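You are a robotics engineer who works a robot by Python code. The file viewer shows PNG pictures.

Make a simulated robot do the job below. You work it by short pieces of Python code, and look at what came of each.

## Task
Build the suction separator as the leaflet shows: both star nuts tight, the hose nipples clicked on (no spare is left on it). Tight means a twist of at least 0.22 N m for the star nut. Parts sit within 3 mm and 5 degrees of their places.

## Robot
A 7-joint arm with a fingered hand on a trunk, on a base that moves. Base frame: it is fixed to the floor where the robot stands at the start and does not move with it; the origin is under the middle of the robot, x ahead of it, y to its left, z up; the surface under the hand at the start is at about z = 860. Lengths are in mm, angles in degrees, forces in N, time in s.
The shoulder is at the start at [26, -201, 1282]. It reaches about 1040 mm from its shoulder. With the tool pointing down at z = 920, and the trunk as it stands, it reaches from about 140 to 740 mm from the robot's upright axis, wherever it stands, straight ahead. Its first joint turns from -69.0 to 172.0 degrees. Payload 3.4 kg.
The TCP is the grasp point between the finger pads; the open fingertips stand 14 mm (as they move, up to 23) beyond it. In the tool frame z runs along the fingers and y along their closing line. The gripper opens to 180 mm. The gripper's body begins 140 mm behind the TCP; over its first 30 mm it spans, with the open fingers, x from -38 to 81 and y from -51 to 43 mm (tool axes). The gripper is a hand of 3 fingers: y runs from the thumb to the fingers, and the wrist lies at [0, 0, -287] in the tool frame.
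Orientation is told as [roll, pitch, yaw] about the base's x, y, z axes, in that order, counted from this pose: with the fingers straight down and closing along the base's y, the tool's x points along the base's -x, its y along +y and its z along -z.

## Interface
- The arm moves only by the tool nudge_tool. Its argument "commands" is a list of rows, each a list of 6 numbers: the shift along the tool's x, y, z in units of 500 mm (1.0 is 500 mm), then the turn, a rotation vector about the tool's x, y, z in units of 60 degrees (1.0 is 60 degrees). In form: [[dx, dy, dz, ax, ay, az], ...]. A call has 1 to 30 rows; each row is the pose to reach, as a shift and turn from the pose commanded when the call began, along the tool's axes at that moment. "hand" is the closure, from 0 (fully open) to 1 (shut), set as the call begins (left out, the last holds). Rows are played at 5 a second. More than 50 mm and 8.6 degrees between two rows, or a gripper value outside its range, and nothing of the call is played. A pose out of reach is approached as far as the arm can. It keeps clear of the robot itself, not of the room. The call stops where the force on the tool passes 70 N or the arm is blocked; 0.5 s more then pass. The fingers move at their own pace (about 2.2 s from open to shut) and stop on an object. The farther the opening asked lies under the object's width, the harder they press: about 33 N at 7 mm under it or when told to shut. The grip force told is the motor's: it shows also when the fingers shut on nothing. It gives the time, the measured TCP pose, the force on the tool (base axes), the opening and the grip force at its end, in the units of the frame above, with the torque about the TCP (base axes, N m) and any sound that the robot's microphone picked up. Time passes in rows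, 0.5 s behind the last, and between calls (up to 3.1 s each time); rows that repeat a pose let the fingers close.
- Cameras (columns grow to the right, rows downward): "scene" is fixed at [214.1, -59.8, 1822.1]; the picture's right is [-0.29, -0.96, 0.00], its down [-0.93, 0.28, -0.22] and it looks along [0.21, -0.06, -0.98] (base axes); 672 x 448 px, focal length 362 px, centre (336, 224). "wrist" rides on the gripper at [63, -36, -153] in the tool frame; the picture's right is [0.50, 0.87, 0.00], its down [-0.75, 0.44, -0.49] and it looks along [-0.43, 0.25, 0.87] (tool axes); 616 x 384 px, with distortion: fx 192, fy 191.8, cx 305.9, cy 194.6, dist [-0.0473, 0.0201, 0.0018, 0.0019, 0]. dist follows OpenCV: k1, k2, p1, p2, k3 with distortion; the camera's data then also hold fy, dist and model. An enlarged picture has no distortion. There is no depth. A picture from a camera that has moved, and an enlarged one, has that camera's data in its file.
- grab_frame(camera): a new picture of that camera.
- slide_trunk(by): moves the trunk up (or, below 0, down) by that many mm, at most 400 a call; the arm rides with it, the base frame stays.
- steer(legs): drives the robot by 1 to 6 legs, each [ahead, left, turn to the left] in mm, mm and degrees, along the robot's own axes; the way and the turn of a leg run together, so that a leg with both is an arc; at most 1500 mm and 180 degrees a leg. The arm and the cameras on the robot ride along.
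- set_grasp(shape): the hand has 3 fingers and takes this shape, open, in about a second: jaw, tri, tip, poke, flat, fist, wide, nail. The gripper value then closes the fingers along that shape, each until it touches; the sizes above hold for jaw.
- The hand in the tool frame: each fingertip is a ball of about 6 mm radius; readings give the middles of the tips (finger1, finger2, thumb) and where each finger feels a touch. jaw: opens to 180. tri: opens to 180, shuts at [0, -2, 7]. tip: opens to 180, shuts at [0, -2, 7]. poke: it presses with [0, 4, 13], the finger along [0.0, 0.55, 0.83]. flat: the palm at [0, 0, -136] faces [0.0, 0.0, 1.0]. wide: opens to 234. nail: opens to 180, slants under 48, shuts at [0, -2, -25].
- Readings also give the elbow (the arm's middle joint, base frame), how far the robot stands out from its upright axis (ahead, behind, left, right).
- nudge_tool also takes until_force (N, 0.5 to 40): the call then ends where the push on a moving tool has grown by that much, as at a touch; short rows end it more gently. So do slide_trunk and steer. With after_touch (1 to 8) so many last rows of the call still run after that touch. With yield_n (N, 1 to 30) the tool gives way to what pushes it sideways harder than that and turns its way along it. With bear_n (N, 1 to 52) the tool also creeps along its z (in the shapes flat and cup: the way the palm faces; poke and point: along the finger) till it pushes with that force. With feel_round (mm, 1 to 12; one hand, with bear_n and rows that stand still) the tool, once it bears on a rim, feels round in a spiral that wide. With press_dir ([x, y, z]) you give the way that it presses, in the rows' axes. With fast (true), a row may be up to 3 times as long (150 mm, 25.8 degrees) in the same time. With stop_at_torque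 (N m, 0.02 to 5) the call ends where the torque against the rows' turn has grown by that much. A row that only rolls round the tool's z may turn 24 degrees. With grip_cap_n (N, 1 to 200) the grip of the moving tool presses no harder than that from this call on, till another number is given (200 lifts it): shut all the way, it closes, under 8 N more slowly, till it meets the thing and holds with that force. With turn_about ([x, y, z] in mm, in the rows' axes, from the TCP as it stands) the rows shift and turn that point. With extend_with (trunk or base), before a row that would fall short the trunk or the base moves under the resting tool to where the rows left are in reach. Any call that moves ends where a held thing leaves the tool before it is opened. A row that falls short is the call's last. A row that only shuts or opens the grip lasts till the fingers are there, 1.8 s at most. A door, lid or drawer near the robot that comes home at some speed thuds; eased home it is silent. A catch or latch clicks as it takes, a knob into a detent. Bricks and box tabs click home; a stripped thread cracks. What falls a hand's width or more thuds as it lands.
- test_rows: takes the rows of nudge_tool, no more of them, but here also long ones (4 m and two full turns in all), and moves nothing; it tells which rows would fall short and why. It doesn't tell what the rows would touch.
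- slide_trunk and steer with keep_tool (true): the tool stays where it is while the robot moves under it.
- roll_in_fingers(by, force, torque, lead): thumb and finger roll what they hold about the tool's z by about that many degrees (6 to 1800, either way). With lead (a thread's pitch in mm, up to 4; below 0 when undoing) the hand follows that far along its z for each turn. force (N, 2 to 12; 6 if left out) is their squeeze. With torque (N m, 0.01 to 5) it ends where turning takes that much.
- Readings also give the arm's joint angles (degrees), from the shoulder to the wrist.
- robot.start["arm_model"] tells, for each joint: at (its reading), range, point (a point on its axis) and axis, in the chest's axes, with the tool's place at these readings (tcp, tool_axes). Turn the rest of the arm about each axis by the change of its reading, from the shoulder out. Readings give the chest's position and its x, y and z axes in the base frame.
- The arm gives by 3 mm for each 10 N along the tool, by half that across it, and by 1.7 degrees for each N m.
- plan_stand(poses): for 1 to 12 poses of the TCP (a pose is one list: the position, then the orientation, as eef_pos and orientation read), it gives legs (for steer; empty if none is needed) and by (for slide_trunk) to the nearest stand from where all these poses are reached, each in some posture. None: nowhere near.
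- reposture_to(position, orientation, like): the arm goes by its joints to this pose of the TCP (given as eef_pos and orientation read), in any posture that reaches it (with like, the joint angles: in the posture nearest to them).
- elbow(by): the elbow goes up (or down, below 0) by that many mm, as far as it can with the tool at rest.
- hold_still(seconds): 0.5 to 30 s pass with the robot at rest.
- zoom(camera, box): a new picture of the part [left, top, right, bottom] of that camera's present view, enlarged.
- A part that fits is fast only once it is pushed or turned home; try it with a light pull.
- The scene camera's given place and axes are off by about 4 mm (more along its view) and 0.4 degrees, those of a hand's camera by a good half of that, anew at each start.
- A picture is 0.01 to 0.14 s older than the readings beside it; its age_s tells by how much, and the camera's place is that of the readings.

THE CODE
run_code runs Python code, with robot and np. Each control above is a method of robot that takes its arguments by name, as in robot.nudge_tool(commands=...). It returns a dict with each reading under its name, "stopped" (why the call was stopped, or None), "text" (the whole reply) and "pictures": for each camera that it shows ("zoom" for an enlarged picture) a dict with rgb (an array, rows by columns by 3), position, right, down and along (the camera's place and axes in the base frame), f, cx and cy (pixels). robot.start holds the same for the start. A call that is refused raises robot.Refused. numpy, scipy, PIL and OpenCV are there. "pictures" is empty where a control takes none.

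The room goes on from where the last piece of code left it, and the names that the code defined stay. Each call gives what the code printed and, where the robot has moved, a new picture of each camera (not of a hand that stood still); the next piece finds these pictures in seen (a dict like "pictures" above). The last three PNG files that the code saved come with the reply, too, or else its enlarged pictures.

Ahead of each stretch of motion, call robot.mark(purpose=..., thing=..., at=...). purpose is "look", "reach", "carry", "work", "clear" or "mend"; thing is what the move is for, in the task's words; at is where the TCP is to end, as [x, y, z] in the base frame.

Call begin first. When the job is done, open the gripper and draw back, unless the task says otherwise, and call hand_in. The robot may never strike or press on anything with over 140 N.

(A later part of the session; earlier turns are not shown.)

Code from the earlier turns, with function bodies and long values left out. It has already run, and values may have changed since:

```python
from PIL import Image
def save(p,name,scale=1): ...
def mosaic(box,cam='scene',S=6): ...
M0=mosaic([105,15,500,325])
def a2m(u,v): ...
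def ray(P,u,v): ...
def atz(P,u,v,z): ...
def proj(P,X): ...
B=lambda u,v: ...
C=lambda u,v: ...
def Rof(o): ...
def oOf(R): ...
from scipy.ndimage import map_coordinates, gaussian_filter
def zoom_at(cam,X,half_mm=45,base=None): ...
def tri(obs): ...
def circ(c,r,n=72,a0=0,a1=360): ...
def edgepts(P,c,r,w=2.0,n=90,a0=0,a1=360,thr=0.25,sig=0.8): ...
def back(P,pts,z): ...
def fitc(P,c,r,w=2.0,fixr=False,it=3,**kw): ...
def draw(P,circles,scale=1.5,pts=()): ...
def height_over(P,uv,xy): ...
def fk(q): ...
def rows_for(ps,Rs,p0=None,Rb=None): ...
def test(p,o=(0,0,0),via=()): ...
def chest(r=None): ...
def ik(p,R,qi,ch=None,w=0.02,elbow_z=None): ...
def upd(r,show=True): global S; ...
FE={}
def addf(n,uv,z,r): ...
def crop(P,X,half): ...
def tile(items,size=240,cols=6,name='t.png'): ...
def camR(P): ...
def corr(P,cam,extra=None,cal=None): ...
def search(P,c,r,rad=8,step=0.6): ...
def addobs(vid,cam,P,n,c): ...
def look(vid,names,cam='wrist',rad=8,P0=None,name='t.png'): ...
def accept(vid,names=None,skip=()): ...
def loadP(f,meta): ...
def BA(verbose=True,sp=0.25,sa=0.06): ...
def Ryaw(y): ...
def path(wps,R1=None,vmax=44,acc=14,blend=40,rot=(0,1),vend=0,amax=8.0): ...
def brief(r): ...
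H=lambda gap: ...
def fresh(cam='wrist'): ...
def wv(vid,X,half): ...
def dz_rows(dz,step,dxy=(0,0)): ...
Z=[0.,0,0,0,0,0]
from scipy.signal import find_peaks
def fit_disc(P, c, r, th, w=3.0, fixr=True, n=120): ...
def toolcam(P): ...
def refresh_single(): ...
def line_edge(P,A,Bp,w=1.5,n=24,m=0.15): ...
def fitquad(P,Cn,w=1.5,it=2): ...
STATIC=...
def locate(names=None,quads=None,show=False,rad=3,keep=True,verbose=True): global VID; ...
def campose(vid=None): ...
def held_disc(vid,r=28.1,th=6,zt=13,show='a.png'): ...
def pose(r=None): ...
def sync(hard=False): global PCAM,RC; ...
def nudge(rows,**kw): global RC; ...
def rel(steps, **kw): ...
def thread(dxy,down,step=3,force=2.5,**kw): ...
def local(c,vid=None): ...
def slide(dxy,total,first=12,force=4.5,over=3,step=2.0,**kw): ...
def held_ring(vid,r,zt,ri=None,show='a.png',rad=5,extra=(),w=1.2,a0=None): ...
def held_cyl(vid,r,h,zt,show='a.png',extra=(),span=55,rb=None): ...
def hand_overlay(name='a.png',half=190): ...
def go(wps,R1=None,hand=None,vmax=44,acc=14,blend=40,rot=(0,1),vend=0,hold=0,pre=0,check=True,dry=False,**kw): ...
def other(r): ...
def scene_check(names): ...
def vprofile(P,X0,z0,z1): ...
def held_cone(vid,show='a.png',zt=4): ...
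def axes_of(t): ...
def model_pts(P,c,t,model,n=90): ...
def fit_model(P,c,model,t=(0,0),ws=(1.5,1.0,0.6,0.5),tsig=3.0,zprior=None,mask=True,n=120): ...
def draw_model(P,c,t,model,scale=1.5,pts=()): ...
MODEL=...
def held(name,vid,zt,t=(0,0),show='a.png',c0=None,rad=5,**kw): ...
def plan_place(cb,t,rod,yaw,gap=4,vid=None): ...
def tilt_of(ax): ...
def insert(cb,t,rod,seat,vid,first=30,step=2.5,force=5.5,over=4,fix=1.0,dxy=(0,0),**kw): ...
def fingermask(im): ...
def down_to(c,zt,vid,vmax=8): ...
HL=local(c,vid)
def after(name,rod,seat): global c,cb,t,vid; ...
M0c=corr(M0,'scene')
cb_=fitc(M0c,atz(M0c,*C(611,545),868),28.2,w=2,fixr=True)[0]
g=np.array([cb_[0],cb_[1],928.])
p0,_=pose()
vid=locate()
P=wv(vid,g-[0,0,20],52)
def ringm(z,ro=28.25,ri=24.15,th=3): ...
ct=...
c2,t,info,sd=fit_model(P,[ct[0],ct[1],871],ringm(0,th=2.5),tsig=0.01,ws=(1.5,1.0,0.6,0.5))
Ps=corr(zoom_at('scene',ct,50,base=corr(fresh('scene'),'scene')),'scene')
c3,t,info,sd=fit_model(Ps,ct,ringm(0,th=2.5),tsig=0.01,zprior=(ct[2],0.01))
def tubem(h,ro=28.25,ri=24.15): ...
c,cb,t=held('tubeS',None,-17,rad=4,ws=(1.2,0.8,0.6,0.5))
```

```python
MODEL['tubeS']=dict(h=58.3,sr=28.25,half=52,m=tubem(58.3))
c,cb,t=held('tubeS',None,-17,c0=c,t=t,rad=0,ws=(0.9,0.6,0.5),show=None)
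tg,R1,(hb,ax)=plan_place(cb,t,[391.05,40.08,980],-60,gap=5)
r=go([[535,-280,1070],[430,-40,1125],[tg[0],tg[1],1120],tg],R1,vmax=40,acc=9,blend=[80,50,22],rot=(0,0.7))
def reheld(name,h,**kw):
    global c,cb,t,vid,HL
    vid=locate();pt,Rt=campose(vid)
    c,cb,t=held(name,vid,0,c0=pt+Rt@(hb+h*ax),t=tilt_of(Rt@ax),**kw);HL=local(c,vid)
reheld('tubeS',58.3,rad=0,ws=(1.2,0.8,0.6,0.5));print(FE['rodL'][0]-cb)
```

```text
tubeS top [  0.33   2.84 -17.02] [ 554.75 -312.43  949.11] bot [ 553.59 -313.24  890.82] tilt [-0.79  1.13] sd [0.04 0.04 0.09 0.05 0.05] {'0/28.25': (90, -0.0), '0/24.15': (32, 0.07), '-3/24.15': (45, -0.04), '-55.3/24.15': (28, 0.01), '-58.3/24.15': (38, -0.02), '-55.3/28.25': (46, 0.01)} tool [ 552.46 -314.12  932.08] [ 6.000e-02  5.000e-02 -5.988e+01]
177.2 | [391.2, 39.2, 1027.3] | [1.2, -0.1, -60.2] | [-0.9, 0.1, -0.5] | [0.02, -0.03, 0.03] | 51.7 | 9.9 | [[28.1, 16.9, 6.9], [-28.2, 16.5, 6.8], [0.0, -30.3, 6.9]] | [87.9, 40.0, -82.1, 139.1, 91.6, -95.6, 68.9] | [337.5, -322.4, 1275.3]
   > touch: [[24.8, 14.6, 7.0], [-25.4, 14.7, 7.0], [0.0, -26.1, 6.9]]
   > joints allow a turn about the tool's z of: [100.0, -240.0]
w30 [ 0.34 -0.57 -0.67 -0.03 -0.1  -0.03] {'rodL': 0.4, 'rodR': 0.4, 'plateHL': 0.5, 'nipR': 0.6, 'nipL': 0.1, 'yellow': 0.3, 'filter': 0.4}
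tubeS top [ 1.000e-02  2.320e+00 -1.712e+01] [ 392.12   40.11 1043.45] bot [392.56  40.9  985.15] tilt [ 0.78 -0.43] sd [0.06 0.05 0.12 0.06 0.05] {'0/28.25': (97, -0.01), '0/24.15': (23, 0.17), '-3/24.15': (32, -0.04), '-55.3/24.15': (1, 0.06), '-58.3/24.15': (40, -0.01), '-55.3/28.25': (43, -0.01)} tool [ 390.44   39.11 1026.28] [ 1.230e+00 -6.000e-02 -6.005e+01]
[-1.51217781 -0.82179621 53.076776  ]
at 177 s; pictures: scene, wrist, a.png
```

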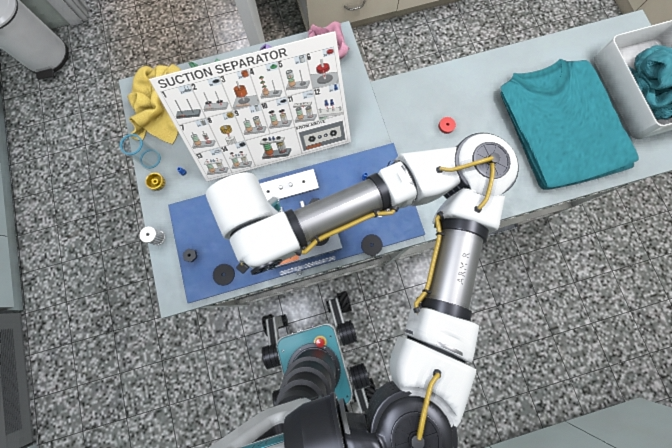

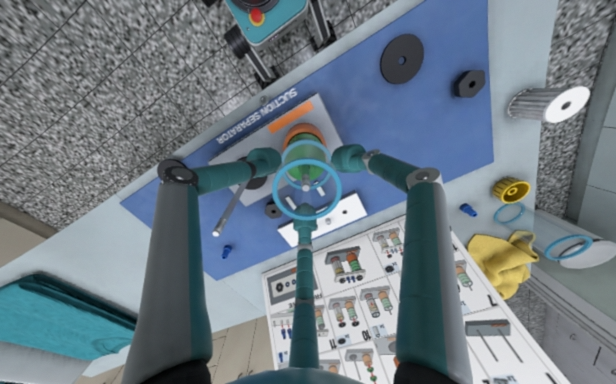

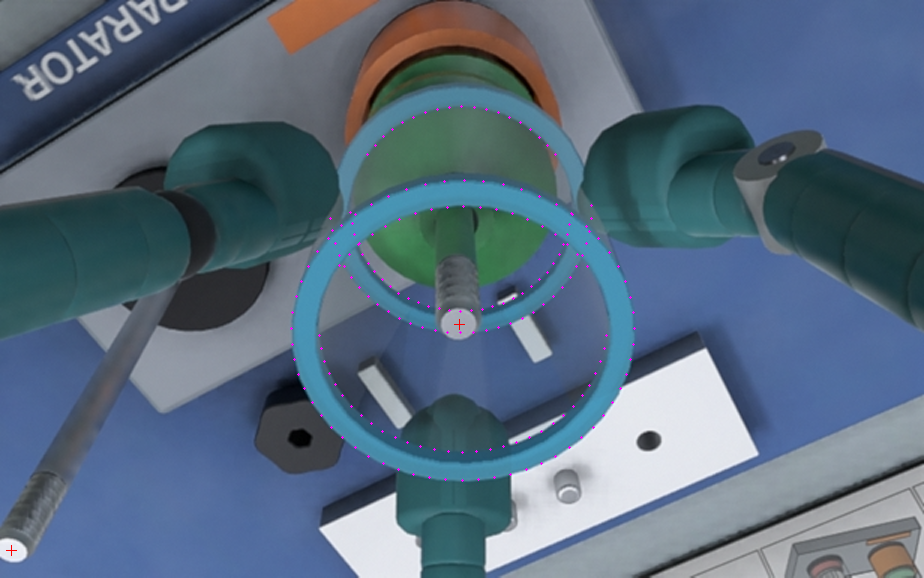

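```python
def shrink(cb,rod,by=0.4):
    tgt=FE[rod][0] if isinstance(rod,str) else np.array(rod,float)
    d=(tgt-cb)[:2];n=np.linalg.norm(d);return tuple(-d/n*min(by,0.4*n))
r=insert(cb,t,'rodL',937.9,vid,force=5,fix=0.8,first=45,step=3,dxy=shrink(cb,'rodL'))
after('tubeS','rodL',937.9)
```

```text
shift [-0.91 -0.18  0.03] rows 21
181.8 | [390.2, 40.3, 982.0] | [0.9, -0.5, -60.1] | [-0.2, -0.4, 2.2] | [0.0, -0.01, -0.05] | 48.0 | 9.7 | [[26.7, 15.1, 6.4], [-25.8, 14.6, 6.3], [0.2, -26.4, 6.5]] | [83.2, 39.7, -86.3, 138.8, 84.0, -93.9, 68.6] | [340.2, -318.7, 1249.2]
   > touch: [[24.8, 14.4, 6.3], [-24.9, 14.1, 5.7], [-0.4, -25.9, 6.1]]
   > joints allow a turn about the tool's z of: [100.0, -240.0]
   > stopped in row 20: the force on the tool changed by as much as was asked; the commanded pose now lies on the row's line, as far along as the tool got
w31 [-0.1  -0.02  0.09 -0.05 -0.1   0.04] {'rodL': 0.2, 'plateHL': 0.1, 'nipR': 0.5, 'nipL': 0.1, 'yellow': 0.2, 'lab0': 0.1, 'lab1': 0.2, 'lab2': 0.2, 'lab3': 0.4}
tubeS top [ -0.31   2.87 -16.75] [392.16  41.27 997.81] bot [392.4   41.29 939.51] tilt [ 0.02 -0.24] sd [0.06 0.04 0.12 0.09 0.09] {'0/28.25': (97, -0.02), '0/24.15': (30, 0.1), '-3/24.15': (43, -0.01), '-55.3/24.15': (2, 0.22), '-58.3/24.15': (11, -0.01), '-55.3/28.25': (7, -0.07)} tool [389.78  40.16 981.02] [  0.87  -0.31 -60.06]
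offset [-1.36 -1.22 98.72] above seat 1.6
at 182 s; pictures: scene, wrist, a.png
```

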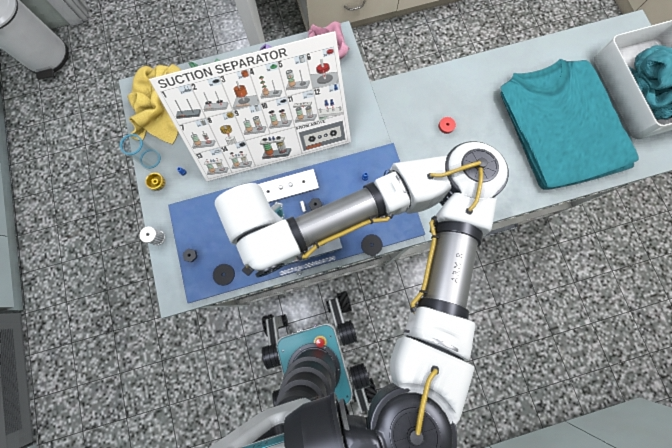

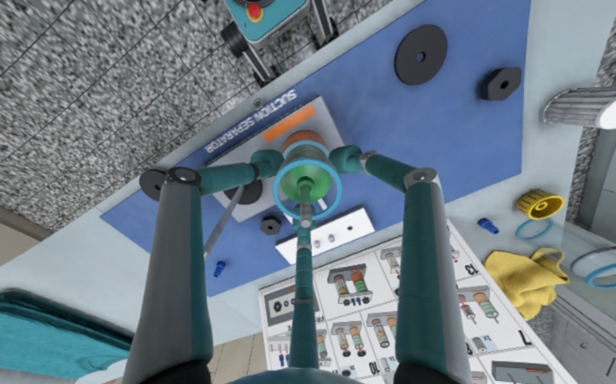

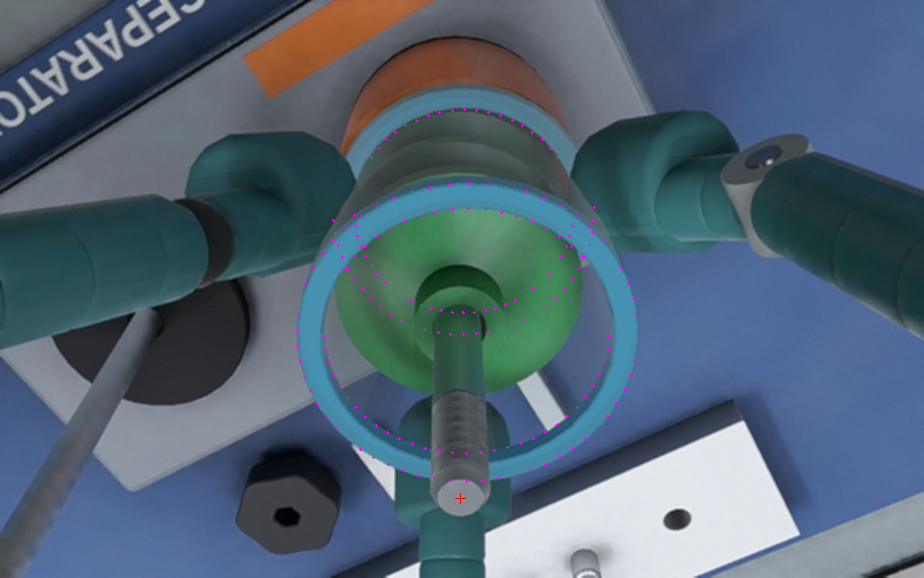

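```python
r=rel([[-0.6,-0.6,0.3],[-1.1,-1.1,0.3],[-1.1,-1.1,-1],[-1.1,-1.1,-2.3],[-1.1,-1.1,-3.5]],until_force=4.5)
after('tubeS','rodL',937.9)
```

```text
183.5 | [388.3, 38.7, 983.0] | [1.0, -0.4, -60.0] | [-0.4, -0.3, 1.4] | [0.02, -0.06, 0.02] | 47.2 | 10.0 | [[26.0, 15.1, 7.7], [-25.8, 14.6, 6.3], [0.2, -26.4, 6.5]] | [83.1, 39.9, -86.2, 139.2, 83.9, -93.9, 68.7] | [337.3, -320.3, 1249.3]
   > touch: [[24.6, 15.2, 6.9], [-25.9, 14.5, 5.9], [0.4, -25.1, 6.4]]
   > joints allow a turn about the tool's z of: [100.0, -240.0]
   > stopped in row 5: the force on the tool changed by as much as was asked; the commanded pose now lies on the row's line, as far along as the tool got
w32 [-0.52  0.11 -0.37  0.   -0.    0.07] {'rodL': 0.1, 'plateHL': 0.2, 'nipR': 0.1, 'nipL': 0.3, 'yellow': 0.2}
tubeS top [ -0.26   3.24 -16.77] [391.21  40.48 998.02] bot [391.08  40.6  939.72] tilt [0.12 0.13] sd [0.05 0.04 0.1  0.09 0.07] {'0/28.25': (93, -0.04), '0/24.15': (30, 0.12), '-3/24.15': (41, -0.02), '-55.3/24.15': (20, 0.01), '-58.3/24.15': (11, 0.07), '-55.3/28.25': (13, -0.06)} tool [388.57  39.15 981.2 ] [  0.99  -0.34 -60.05]
offset [-3.000e-02 -5.200e-01  9.851e+01] above seat 1.8
at 184 s; pictures: scene, wrist, a.png
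```

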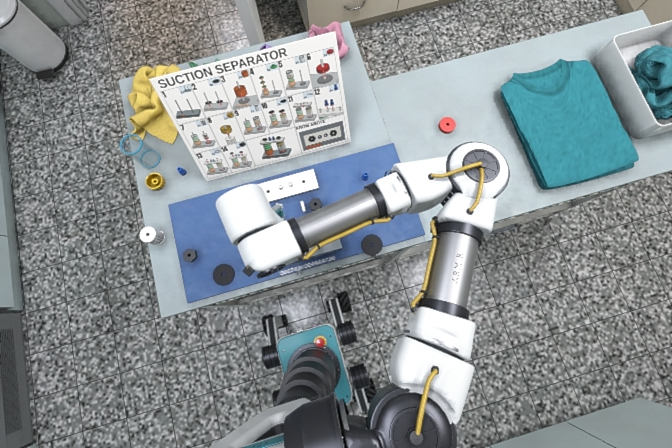

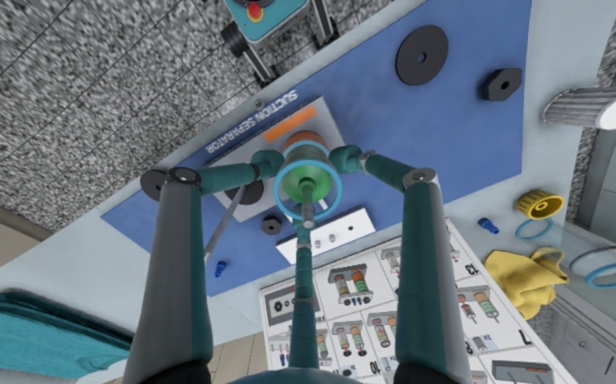

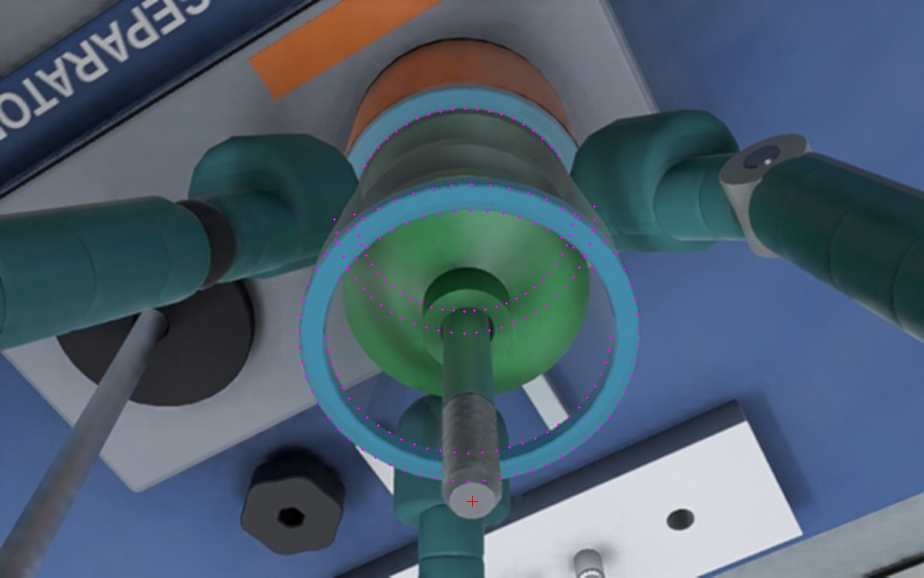

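```python
g=FE['red'][0];p0,_=pose()
robot.mark(purpose='clear',thing='short clear tube',at=[389,39,1075])
r=go([[p0[0],p0[1],1108],[530,-300,1080],[g[0],g[1],980],[g[0],g[1],902]],Ryaw(0),hand=H(70),vmax=45,acc=12,blend=[45,130,50],rot=(0.3,0.92),pre=1)
robot.mark(purpose='reach',thing='red disc',at=[float(g[0]),float(g[1]),876])
vid=locate();P=wv(vid,g,38);save(P,'a.png',1.5)
for r0 in (4.6,5.2,22.5):print(r0,fitc(P,g,r0,w=1.2))
print(fit_disc(P,g,22.5,14,fixr=False))
```

```text
189.3 | [596.1, -500.1, 901.0] | [0.0, 0.2, 0.0] | [-0.4, -0.5, -0.3] | [0.0, 0.03, 0.01] | 69.2 | 0.1 | [[37.0, 20.6, 7.7], [-35.1, 20.5, 6.7], [-0.5, -40.3, 7.4]] | [74.7, 60.4, -78.7, 64.9, 83.6, -84.1, -85.9] | [236.9, -419.3, 1232.0]
   > joints allow a turn about the tool's z of: [260.0, -80.0]
w33 [ 0.24  0.24 -0.2   0.02 -0.03  0.02] {'plateHR': 0.2, 'nipR': 0.3}
4.6 (array([ 596.78006014, -498.5307265 ,  873.83092443]), np.float64(4.691425783334917), 0.8555555555555555)
5.2 (array([ 596.78006078, -498.53072679,  873.83092443]), np.float64(4.691425093942861), 0.8555555555555555)
22.5 (array([ 597.21986334, -498.37733949,  873.83092443]), np.float64(22.764208277369892), 0.8111111111111111)
(array([ 597.06483627, -498.47455403,  873.83092443]), np.float64(23.117138243878834), np.float64(1.0))
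at 189 s; pictures: scene, wrist, a.png
```

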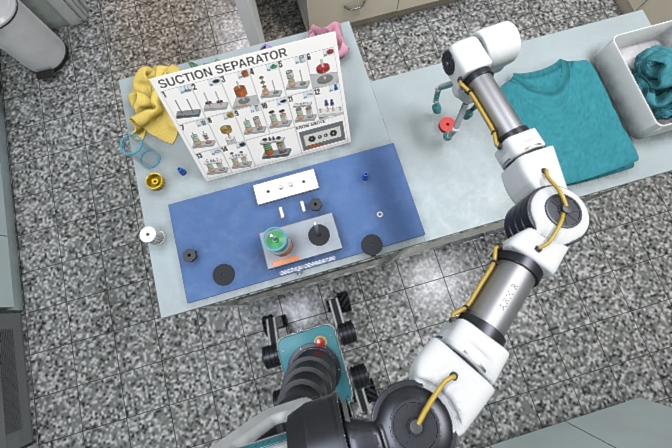

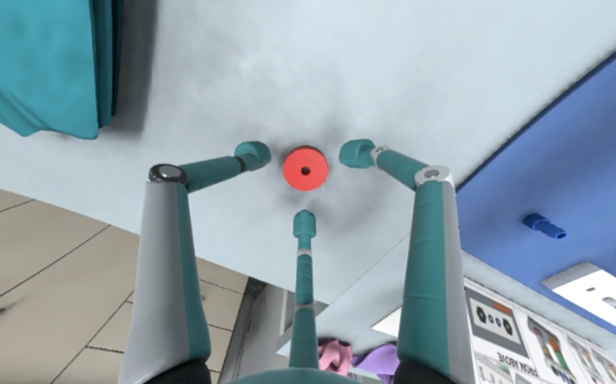

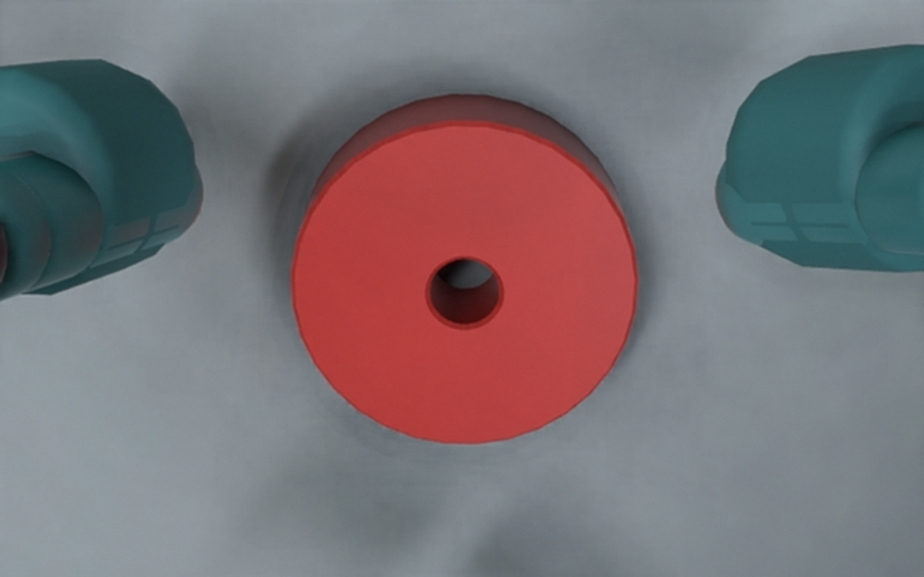

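```python
MODEL['red']=dict(h=14,sr=23.0,half=38,m=[(-0.6,23.1,'far'),(0,22.5,'near'),(-13.4,23.1,'near'),(-0.6,4.6,'far'),(0,5.2,'near')])
c,cb,t=held('red',vid,0,c0=g,rad=0,ws=(0.7,0.4,0.3),show='b.png')
r=down_to(np.array([c[0],c[1],873.9]),1.6,vid,vmax=10)
r=nudge([Z],hand=H(32),grip_cap_n=10)
robot.mark(purpose='carry',thing='red disc',at=[390,-60,914])
STATIC.remove('red')
r=rel([[0,0,z] for z in (4,12,22)])
c,cb,t=held('red',None,1.6,rad=4,ws=(1.2,0.7,0.4,0.3))
```

```text
red top [-0.51  1.45 27.36] [ 596.92 -498.55  874.27] bot [ 596.93 -498.56  860.27] tilt [-0.04 -0.05] sd [0.05 0.04 0.16 0.26 0.22] {'-0.6/23.1': (62, -0.01), '0/22.5': (39, 0.01), '-13.4/23.1': (39, -0.02), '-0.6/4.6': (53, 0.02), '0/5.2': (19, 0.02)} tool [ 596.48 -499.94  901.63] [-0.13  0.16 -0.06]
190.9 | [597.6, -497.9, 876.0] | [0.0, 0.2, -0.1] | [-0.1, 0.6, 0.6] | [0.02, 0.0, 0.0] | 69.2 | 0.0 | [[37.0, 20.6, 7.7], [-35.1, 20.5, 6.7], [-0.5, -40.3, 7.4]] | [73.3, 59.3, -80.4, 63.3, 84.2, -81.0, -86.3] | [238.7, -412.4, 1226.3]
   > joints allow a turn about the tool's z of: [260.0, -80.0]
192.1 | [597.7, -497.8, 876.0] | [0.0, 0.2, -0.1] | [0.3, 0.6, -0.1] | [-0.01, 0.0, 0.01] | 43.2 | 9.9 | [[22.6, 13.5, 6.8], [-23.2, 13.8, 6.5], [-0.1, -25.6, 5.9]] | [73.3, 59.3, -80.4, 63.3, 84.2, -81.0, -86.3] | [238.7, -412.4, 1226.3]
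   > mean force: [0.08, -0.22, -0.07]
   > touch: [[19.4, 12.5, 7.1], [-20.2, 10.7, 7.7], [-0.9, -21.3, 6.0]]
   > joints allow a turn about the tool's z of: [260.0, -80.0]
193.2 | [597.7, -498.5, 896.9] | [0.0, 0.2, 0.0] | [0.2, 0.4, -0.7] | [0.01, 0.0, -0.02] | 43.2 | 9.9 | [[22.6, 13.5, 6.8], [-23.2, 13.8, 6.5], [-0.1, -25.6, 5.9]] | [74.8, 60.1, -79.6, 64.5, 84.0, -83.3, -85.9] | [235.9, -420.3, 1236.9]
   > touch: [[19.8, 11.9, 6.8], [-20.9, 11.3, 6.4], [-1.2, -21.4, 5.9]]
   > joints allow a turn about the tool's z of: [260.0, -80.0]
red top [0.03 1.71 1.5 ] [ 597.16 -498.06  896.49] bot [ 597.05 -498.47  882.5 ] tilt [-1.71  0.43] sd [0.06 0.05 0.17 0.28 0.23] {'-0.6/23.1': (51, -0.04), '0/22.5': (34, 0.05), '-13.4/23.1': (33, 0.0), '-0.6/4.6': (53, 0.02), '0/5.2': (23, -0.17)} tool [ 597.19 -499.77  897.98] [ 0.06  0.23 -0.03]
at 193 s; pictures: scene, wrist, b.png, a.png
```

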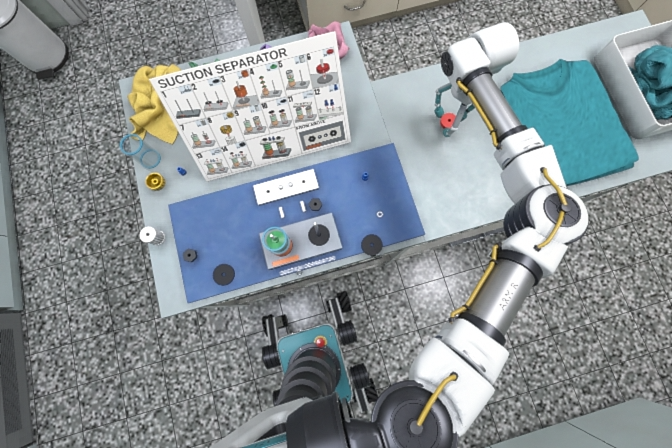

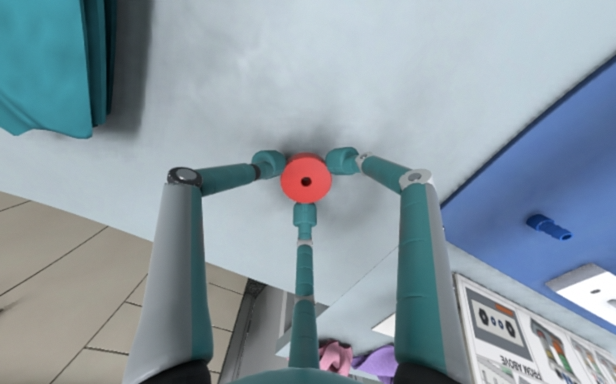

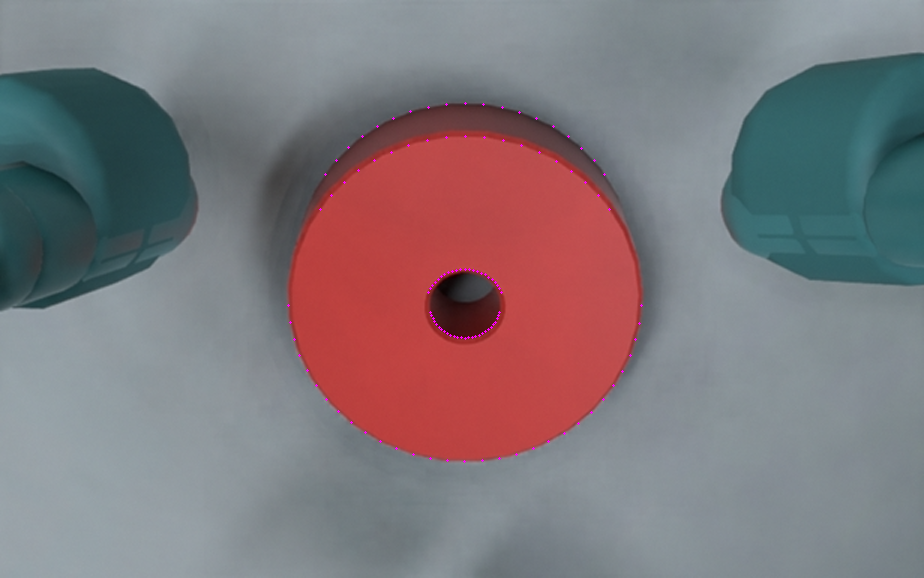

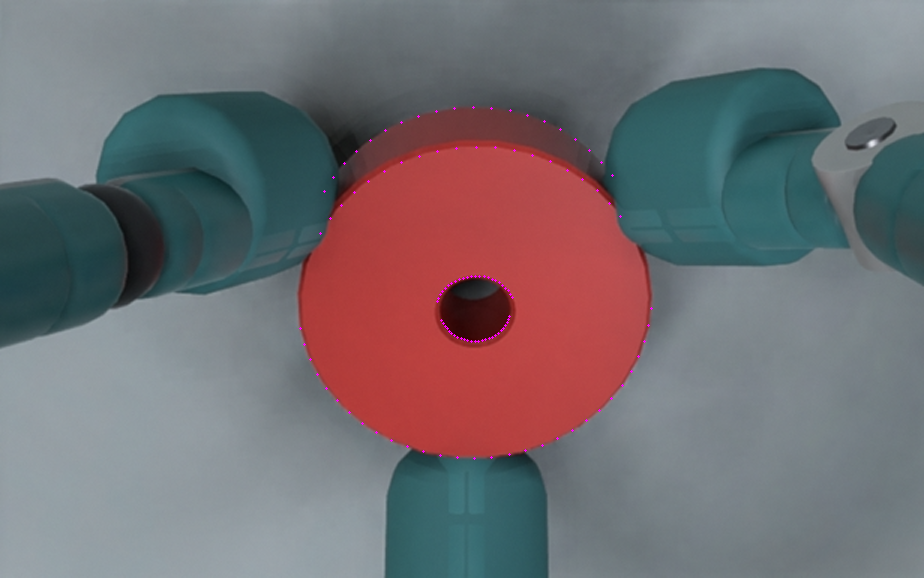

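```python
tg,R1,(hb,ax)=plan_place(cb,t*0.8,'rodR',0);ax=campose()[1].T@axes_of(t)[:,2]
go([[575,-450,1030],tg+[30,-60,42],tg+[0,0,22],tg-[0,0,145]],R1,vmax=42,acc=10,blend=[80,40,12],rot=(0,0.7),dry=True)
r=go([[575,-450,1030],tg+[30,-60,42],tg+[0,0,22],tg],R1,vmax=42,acc=10,blend=[80,40,12],rot=(0,0.8))
reheld('red',14,rad=0,ws=(1.0,0.7,0.4,0.3));print(FE['rodR'][0]-cb)
```

```text
22 every row is in reach
fingertips at the last pose, as now bent (base frame): [[367.0, -48.0, 905.0], [413.0, -47.0, 905.0], [390.0, -86.0, 905.0]]
197.6 | [388.9, -59.7, 1058.3] | [1.2, -0.4, -0.2] | [0.3, 0.8, -0.7] | [0.02, 0.01, 0.01] | 43.0 | 10.0 | [[22.5, 12.5, 5.9], [-22.8, 13.3, 6.4], [0.6, -26.2, 7.1]] | [89.1, 56.4, -75.1, 142.1, 99.4, -98.0, -3.7] | [263.5, -401.8, 1284.9]
   > touch: [[19.0, 11.1, 5.6], [-20.2, 9.4, 6.2], [-0.4, -22.7, 6.6]]
   > joints allow a turn about the tool's z of: [170.0, -160.0]
w34 [-0.27  1.07 -0.61  0.07 -0.08 -0.02] {'rodL': 0.5, 'plateHR': 0.4, 'washR': 0.4, 'nipR': 0.0, 'nipL': 0.2, 'yellow': 0.2}
red top [-0.53  0.43  1.37] [ 389.64  -60.75 1056.73] bot [ 389.78  -60.38 1042.74] tilt [ 1.49 -0.55] sd [0.06 0.04 0.16 0.27 0.23] {'-0.6/23.1': (54, -0.01), '0/22.5': (35, 0.03), '-13.4/23.1': (31, -0.01), '-0.6/4.6': (53, 0.01), '0/5.2': (21, -0.01)} tool [ 389.1   -61.2  1058.09] [ 1.15 -0.33 -0.1 ]
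[ 0.45344488  0.47493451 -4.52623129]
at 198 s; pictures: scene, wrist, a.png
```

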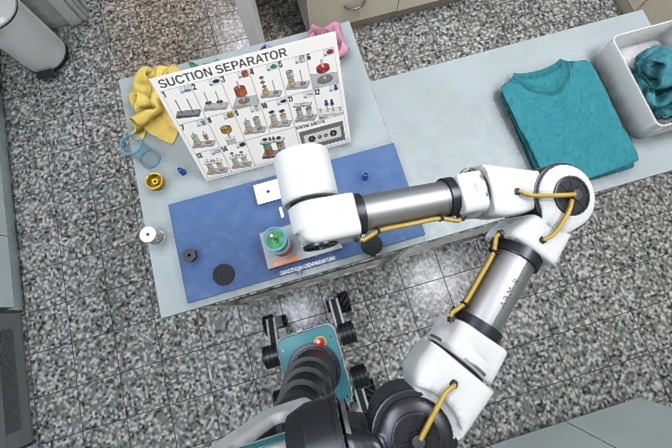

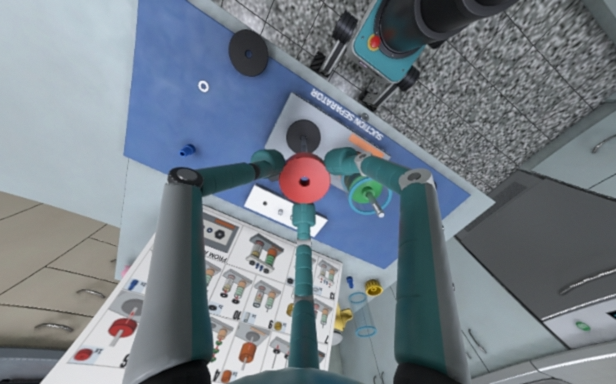

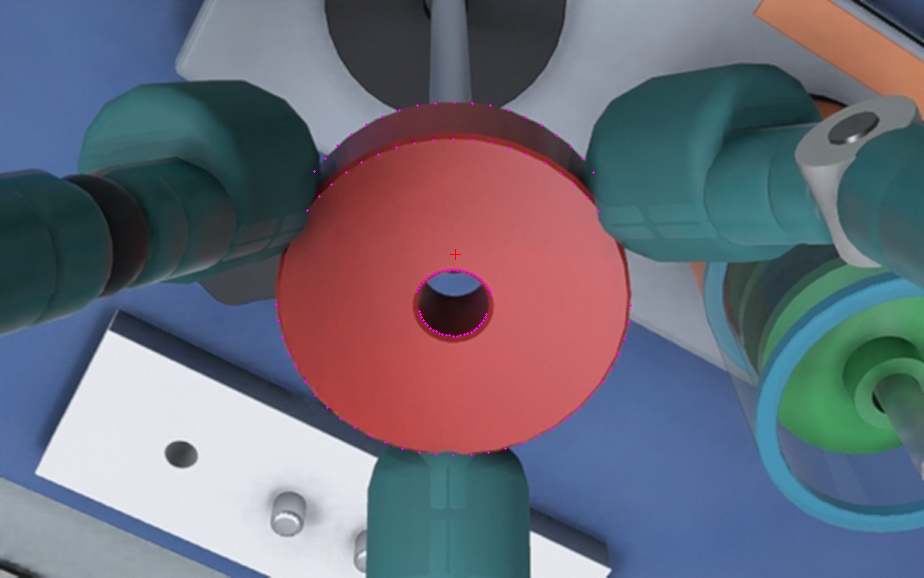

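```python
r=insert(cb,t,'rodR',897.9,vid,force=5.5,fix=0.8,first=30,step=2.5,dxy=shrink(cb,'rodR'))
after('red','rodR',897.9)
```

```text
shift [0.39 0.6  0.02] rows 26
206.3 | [389.3, -60.2, 913.2] | [-0.1, 0.1, -0.2] | [-0.6, -0.8, 2.0] | [-0.01, 0.02, -0.04] | 42.9 | 10.0 | [[22.8, 12.3, 6.6], [-23.0, 12.0, 6.7], [0.6, -26.2, 7.1]] | [73.3, 55.4, -88.1, 140.2, 73.8, -89.9, -5.3] | [255.9, -397.7, 1213.9]
   > touch: [[20.3, 10.6, 6.8], [-21.2, 10.0, 6.4], [-1.4, -22.5, 7.2]]
   > joints allow a turn about the tool's z of: [180.0, -170.0]
   > stopped in row 26: the force on the tool changed by as much as was asked; the commanded pose now lies on the row's line, as far along as the tool got
w35 [-0.6   0.15  0.62  0.06 -0.02 -0.02] {'plateHR': 0.6, 'washR': 0.5, 'nipR': 0.2, 'nipL': 0.4}
red top [-0.14  0.36  1.01] [389.97 -60.38 911.98] bot [389.97 -60.38 897.98] tilt [ 0.02 -0.03] sd [0.07 0.05 0.18 0.28 0.23] {'-0.6/23.1': (46, -0.01), '0/22.5': (29, 0.01), '-13.4/23.1': (31, -0.01), '-0.6/4.6': (9, 0.14), '0/5.2': (48, 0.02)} tool [389.82 -60.75 912.99] [-0.19  0.2  -0.13]
offset [  0.26   0.47 140.23] above seat 0.1
at 206 s; pictures: scene, wrist, a.png
```

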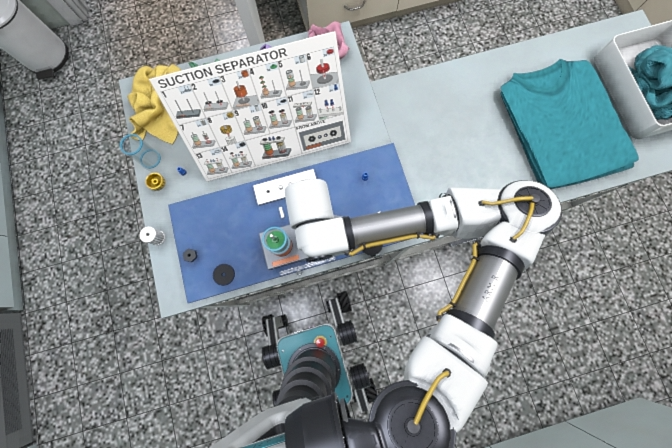

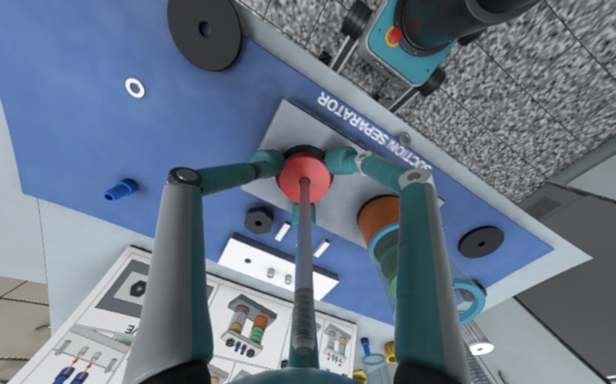

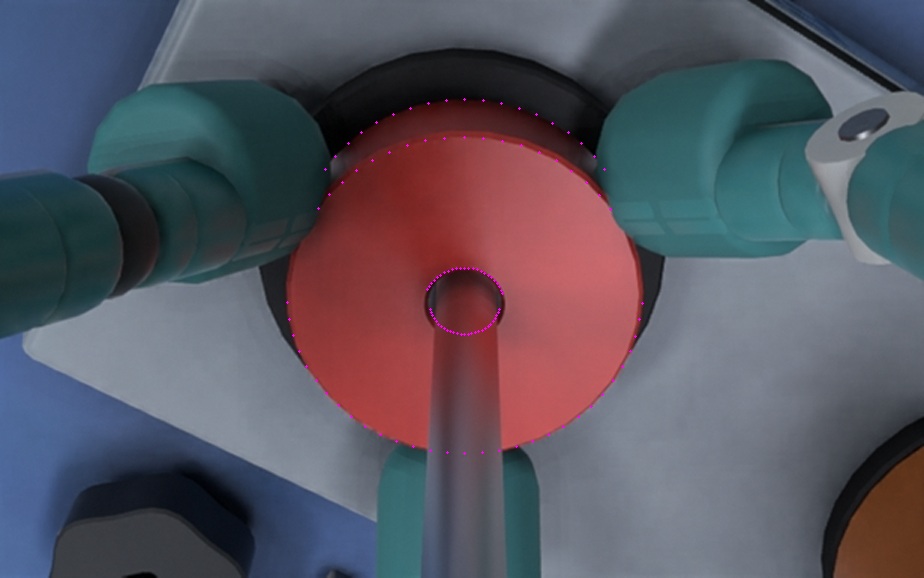

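```python
cp,cR=chest()
for sy in (250,300,350):
    print('stand',sy)
    for nm,p,dz in [('rodR top',[390,-60,1130],0),('rodR low',[390,-60,950],0),('rodL',[391,40,1060],0),('tubeL',[745,338,945],-100),('tubeL up',[745,338,1000],-100),('yellow',[666,330,878],0),('nipL',[677,255,880],0),('gaskF',[329,-188,882],0),('washR',[403,-234,882],0),('nipR',[513,-227,890],0),('plate',[547,-11,885],0)]:
        out=[]
        for ez in (p[2]+287-100,p[2]+287-20):
            q,e,js=ik(p,Ryaw(0),np.array([70,55,-70,110,90,-95,-20.]),ch=(cp+[-dz*0.23,sy-100,dz],cR),elbow_z=ez,w=0.002)
            out.append(f'{q.round(0).astype(int).tolist()} e{e:.0f} z{js[3][2]:.0f}')
        print('  ',nm,' | '.join(out))
```

```text
stand 250
   rodR top [101, 76, -76, 135, 109, -105, -28] e0 z1317 | [149, 72, -129, 135, 113, -91, -33] e0 z1397
   rodR low [24, 65, -24, 139, 75, -108, -34] e0 z1137 | [45, 76, -51, 139, 79, -94, -31] e0 z1217
   rodL [75, 62, -60, 142, 98, -106, -11] e0 z1247 | [103, 65, -90, 141, 101, -92, -13] e0 z1327
   tubeL [86, -17, -51, 27, 51, -102, -52] e2 z1176 | [95, -15, -89, 26, 92, -93, -49] e0 z1212
   tubeL up [94, -17, -64, 23, 68, -102, -52] e3 z1223 | [101, -17, -98, 21, 104, -95, -52] e2 z1248
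   yellow [56, -17, -32, 51, 18, -105, -53] e0 z1101 | [67, -2, -67, 58, 57, -96, -36] e0 z1145
   nipL [54, -12, -27, 57, 15, -109, -59] e0 z1083 | [68, 7, -69, 65, 61, -96, -38] e0 z1147
   gaskF [130, 103, -147, 135, 71, -83, -53] e2 z1223 | [130, 103, -147, 135, 71, -82, -52] e1 z1226
   washR [-1, 55, 6, 118, 60, -109, -70] e0 z1069 | [-5, 69, 1, 119, 69, -95, -63] e0 z1149
   nipR [26, 51, -15, 100, 57, -109, -72] e0 z1077 | [36, 65, -37, 101, 70, -95, -65] e0 z1157
   plate [41, 41, -41, 108, 58, -109, -45] e0 z1072 | [57, 51, -64, 109, 70, -95, -38] e0 z1152
stand 300
   rodR top [108, 82, -84, 132, 108, -105, -37] e0 z1317 | [165, 75, -147, 132, 112, -92, -41] e0 z1395
   rodR low [13, 66, -11, 136, 75, -108, -42] e0 z1137 | [26, 79, -30, 136, 80, -94, -39] e0 z1217
   rodL [70, 69, -54, 141, 97, -106, -20] e0 z1247 | [107, 72, -95, 141, 101, -92, -22] e0 z1327
   tubeL [79, -14, -34, 38, 32, -110, -56] e0 z1135 | [94, -2, -89, 46, 92, -93, -43] e0 z1212
   tubeL up [88, -8, -55, 39, 59, -109, -49] e0 z1187 | [104, -4, -102, 41, 108, -92, -46] e0 z1267
   yellow [53, -13, -28, 58, 15, -109, -57] e0 z1080 | [68, 6, -70, 66, 61, -96, -35] e0 z1145
   nipL [51, -8, -24, 62, 15, -111, -63] e0 z1069 | [68, 14, -69, 70, 63, -96, -39] e0 z1147
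   gaskF [136, 109, -147, 129, 71, -88, -63] e2 z1191 | [135, 108, -147, 129, 71, -87, -62] e1 z1196
   washR [-1, 54, 11, 112, 58, -109, -78] e0 z1069 | [-8, 69, 6, 113, 69, -95, -71] e0 z1149
   nipR [27, 50, -10, 93, 54, -109, -81] e0 z1077 | [35, 65, -33, 95, 70, -95, -73] e0 z1157
   plate [38, 44, -35, 106, 58, -109, -51] e0 z1072 | [53, 55, -59, 107, 70, -95, -45] e0 z1152
stand 350
   rodR top [126, 86, -103, 128, 106, -105, -46] e0 z1317 | [166, 82, -147, 128, 108, -99, -47] e1 z1352
   rodR low [4, 66, 1, 131, 74, -108, -51] e0 z1137 | [4, 80, -7, 132, 80, -94, -48] e0 z1217
   rodL [61, 75, -45, 139, 97, -106, -28] e0 z1247 | [116, 78, -105, 139, 100, -92, -30] e0 z1327
   tubeL [80, 0, -54, 52, 58, -109, -48] e0 z1132 | [94, 6, -89, 54, 92, -93, -42] e0 z1212
   tubeL up [89, 2, -64, 50, 71, -108, -45] e0 z1187 | [104, 5, -99, 51, 104, -92, -44] e0 z1267
   yellow [51, -7, -30, 65, 19, -111, -58] e0 z1065 | [67, 12, -70, 72, 63, -96, -36] e0 z1145
   nipL [52, 3, -33, 68, 29, -111, -59] e0 z1067 | [67, 19, -68, 74, 64, -95, -41] e0 z1147
   gaskF [142, 114, -147, 123, 70, -93, -72] e2 z1161 | [141, 113, -147, 123, 71, -92, -72] e1 z1170
   washR [131, 92, -147, 107, 83, -74, -74] e2 z1269 | [131, 92, -147, 106, 84, -74, -74] e1 z1271
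   nipR [29, 49, -6, 85, 49, -110, -90] e0 z1077 | [35, 65, -30, 87, 69, -95, -81] e0 z1157
   plate [35, 45, -29, 103, 57, -109, -58] e0 z1072 | [50, 57, -53, 104, 70, -95, -51] e0 z1152
at 206 s; pictures: none, as the robot has not moved
```

```python
g=FE['filter'][0];p0,_=pose()
robot.mark(purpose='clear',thing='red disc',at=[390,-60,1075])
r=go([[p0[0],p0[1],1108],[480,230,1080],[g[0],g[1],1010],[g[0],g[1],942]],Ryaw(0),hand=H(60),vmax=45,acc=12,blend=[45,110,35],rot=(0.3,0.92),pre=1)
robot.mark(purpose='reach',thing='white filter',at=[float(g[0]),float(g[1]),900])
vid=locate();P=wv(vid,g-[0,0,18],42);save(P,'a.png',2)
for r0 in (4.6,5.2,20):print(r0,fitc(P,g,r0,w=1.2))
```

```text
212.6 | [511.7, 360.7, 941.7] | [-0.1, 0.1, -0.2] | [-1.0, -0.3, -0.2] | [0.02, -0.04, 0.0] | 59.9 | 0.2 | [[31.2, 18.3, 8.3], [-31.6, 18.1, 7.2], [0.4, -35.9, 6.9]] | [83.9, -12.2, -91.0, 74.6, 83.2, -88.8, -3.0] | [389.8, 12.1, 1242.7]
   > joints allow a turn about the tool's z of: [180.0, -160.0]
w36 [-0.58  0.27 -0.27 -0.03 -0.07  0.  ] {'yellow': 0.2}
4.6 (array([514.51376281, 359.9728915 , 913.1066139 ]), np.float64(4.69642829046427), 0.8333333333333334)
5.2 (array([514.51376282, 359.97289127, 913.1066139 ]), np.float64(4.696428424869609), 0.8333333333333334)
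20 (array([514.46943488, 359.99781068, 913.1066139 ]), np.float64(20.362617654959855), 0.6555555555555556)
at 213 s; pictures: scene, wrist, a.png
```

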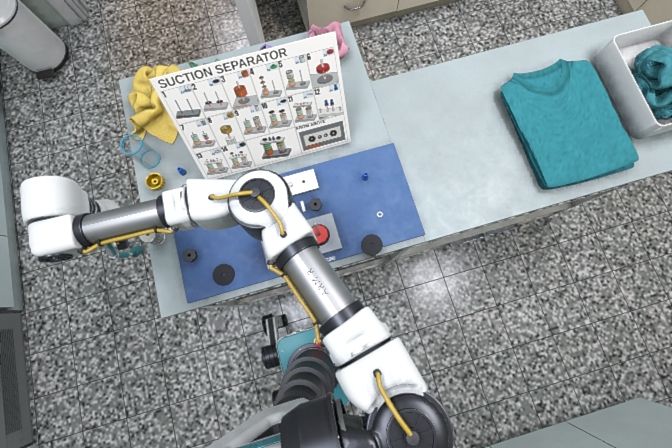

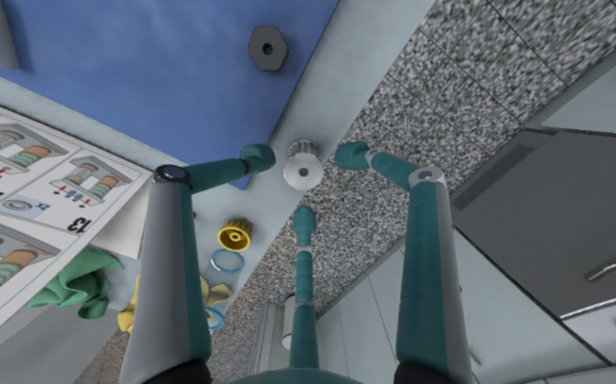

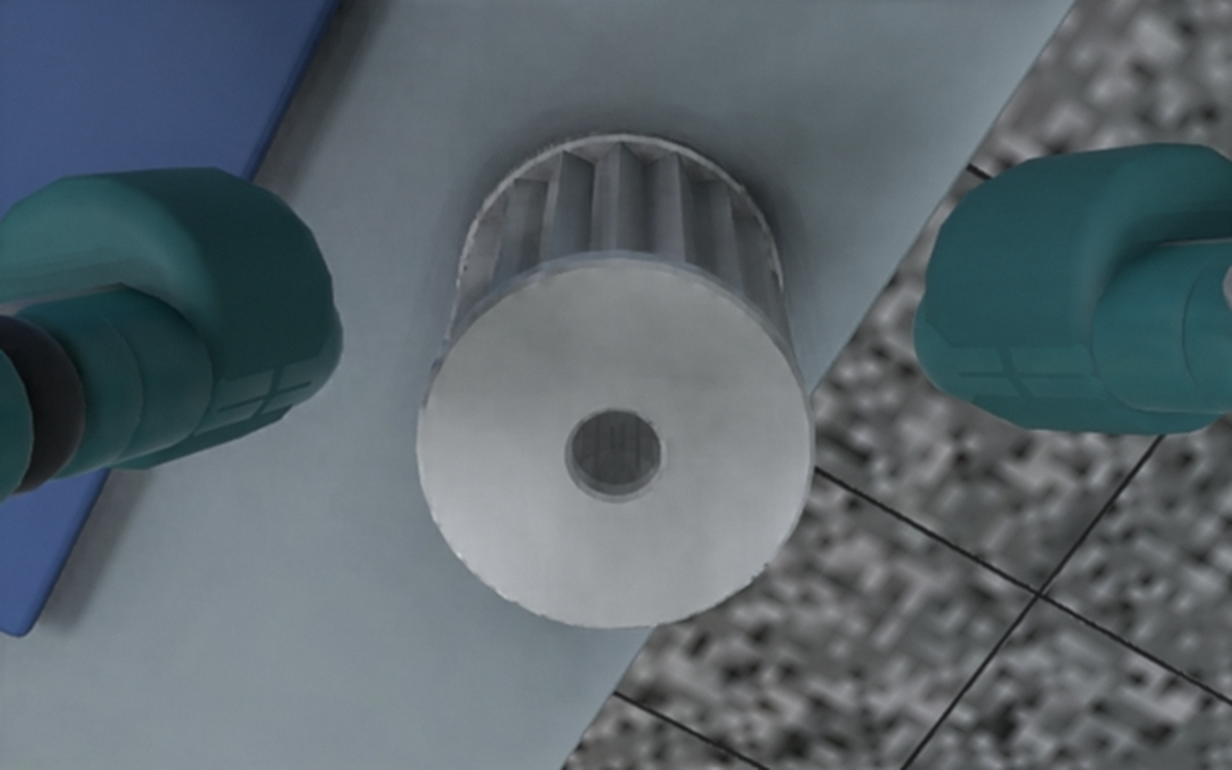

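```python
cf=np.array([514.5,360,913.3])
az=np.degrees(np.arctan2(P['position'][1]-cf[1],P['position'][0]-cf[0]));e=np.array([np.cos(np.radians(az)),np.sin(np.radians(az)),0])
def rprofile(P,c,e,r0,r1):
    s=np.arange(r0,r1,0.05);uv=proj(P,c+s[:,None]*e)
    pr=np.stack([map_coordinates(P['rgb'][...,k].astype(float),[uv[:,1],uv[:,0]],order=1) for k in range(3)],1)
    d=np.linalg.norm(np.gradient(gaussian_filter(pr,(1.5,0)),axis=0),axis=1)
    return [(round(float(s[i]),2),round(float(d[i]),1)) for i in find_peaks(d,height=1.2)[0]]
e2=np.array([-e[1],e[0],0])
print(rprofile(P,cf,e,-23,23));print(rprofile(P,cf,e2,-23,23))
print([(float(a),float(b)) for a,b in vprofile(P,cf+20.6*e,852,916) if b>1.2])
for h in (53,54):
  for ro in (20.5,20.7):
    m=[(-0.5,ro,'far'),(0,ro-.5,'near'),(-h+2.5,ro,'near'),(-0.5,4.6,'far'),(0,5.1,'near')]
    c,t,info,sd=fit_model(P,cf,m,ws=(0.7,0.4,0.3));print(h,ro,c.round(2),t.round(2),info)
Image.fromarray(draw_model(P,c,t,m,scale=2)).save('a.png')
```

```text
[(-20.1, 5.7), (-5.55, 6.3), (-4.65, 7.7), (-3.35, 4.5), (4.8, 9.6), (20.45, 5.2), (21.3, 6.3)]
[(-22.85, 1.8), (-20.5, 4.0), (-19.95, 8.2), (-5.25, 2.3), (-4.6, 12.8), (-3.9, 2.3), (-2.5, 2.0), (-2.1, 2.5), (-1.05, 1.3), (3.45, 1.5), (4.45, 8.2), (5.25, 9.7), (19.8, 1.4), (20.35, 8.6)]
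[(863.8, 6.3), (867.7, 6.0), (911.1, 4.2), (913.7, 3.8)]
53 20.5 [515.11 360.39 912.21] [-0.26  0.28] {'-0.5/20.5': (55, -0.01), '0/20.0': (38, 0.02), '-50.5/20.5': (39, 0.0), '-0.5/4.6': (52, 0.01), '0/5.1': (33, -0.07)}
53 20.7 [515.72 360.72 910.57] [-0.3   0.38] {'-0.5/20.7': (53, -0.02), '0/20.2': (38, 0.03), '-50.5/20.7': (39, -0.01), '-0.5/4.6': (52, 0.04), '0/5.1': (37, -0.05)}
54 20.5 [515.18 360.42 912.02] [-0.13  0.08] {'-0.5/20.5': (54, -0.02), '0/20.0': (38, 0.03), '-51.5/20.5': (39, -0.01), '-0.5/4.6': (52, 0.01), '0/5.1': (32, -0.07)}
54 20.7 [515.78 360.75 910.41] [-0.2   0.18] {'-0.5/20.7': (54, -0.03), '0/20.2': (38, 0.02), '-51.5/20.7': (38, -0.0), '-0.5/4.6': (52, 0.04), '0/5.1': (38, -0.05)}
at 213 s; pictures: a.png
```

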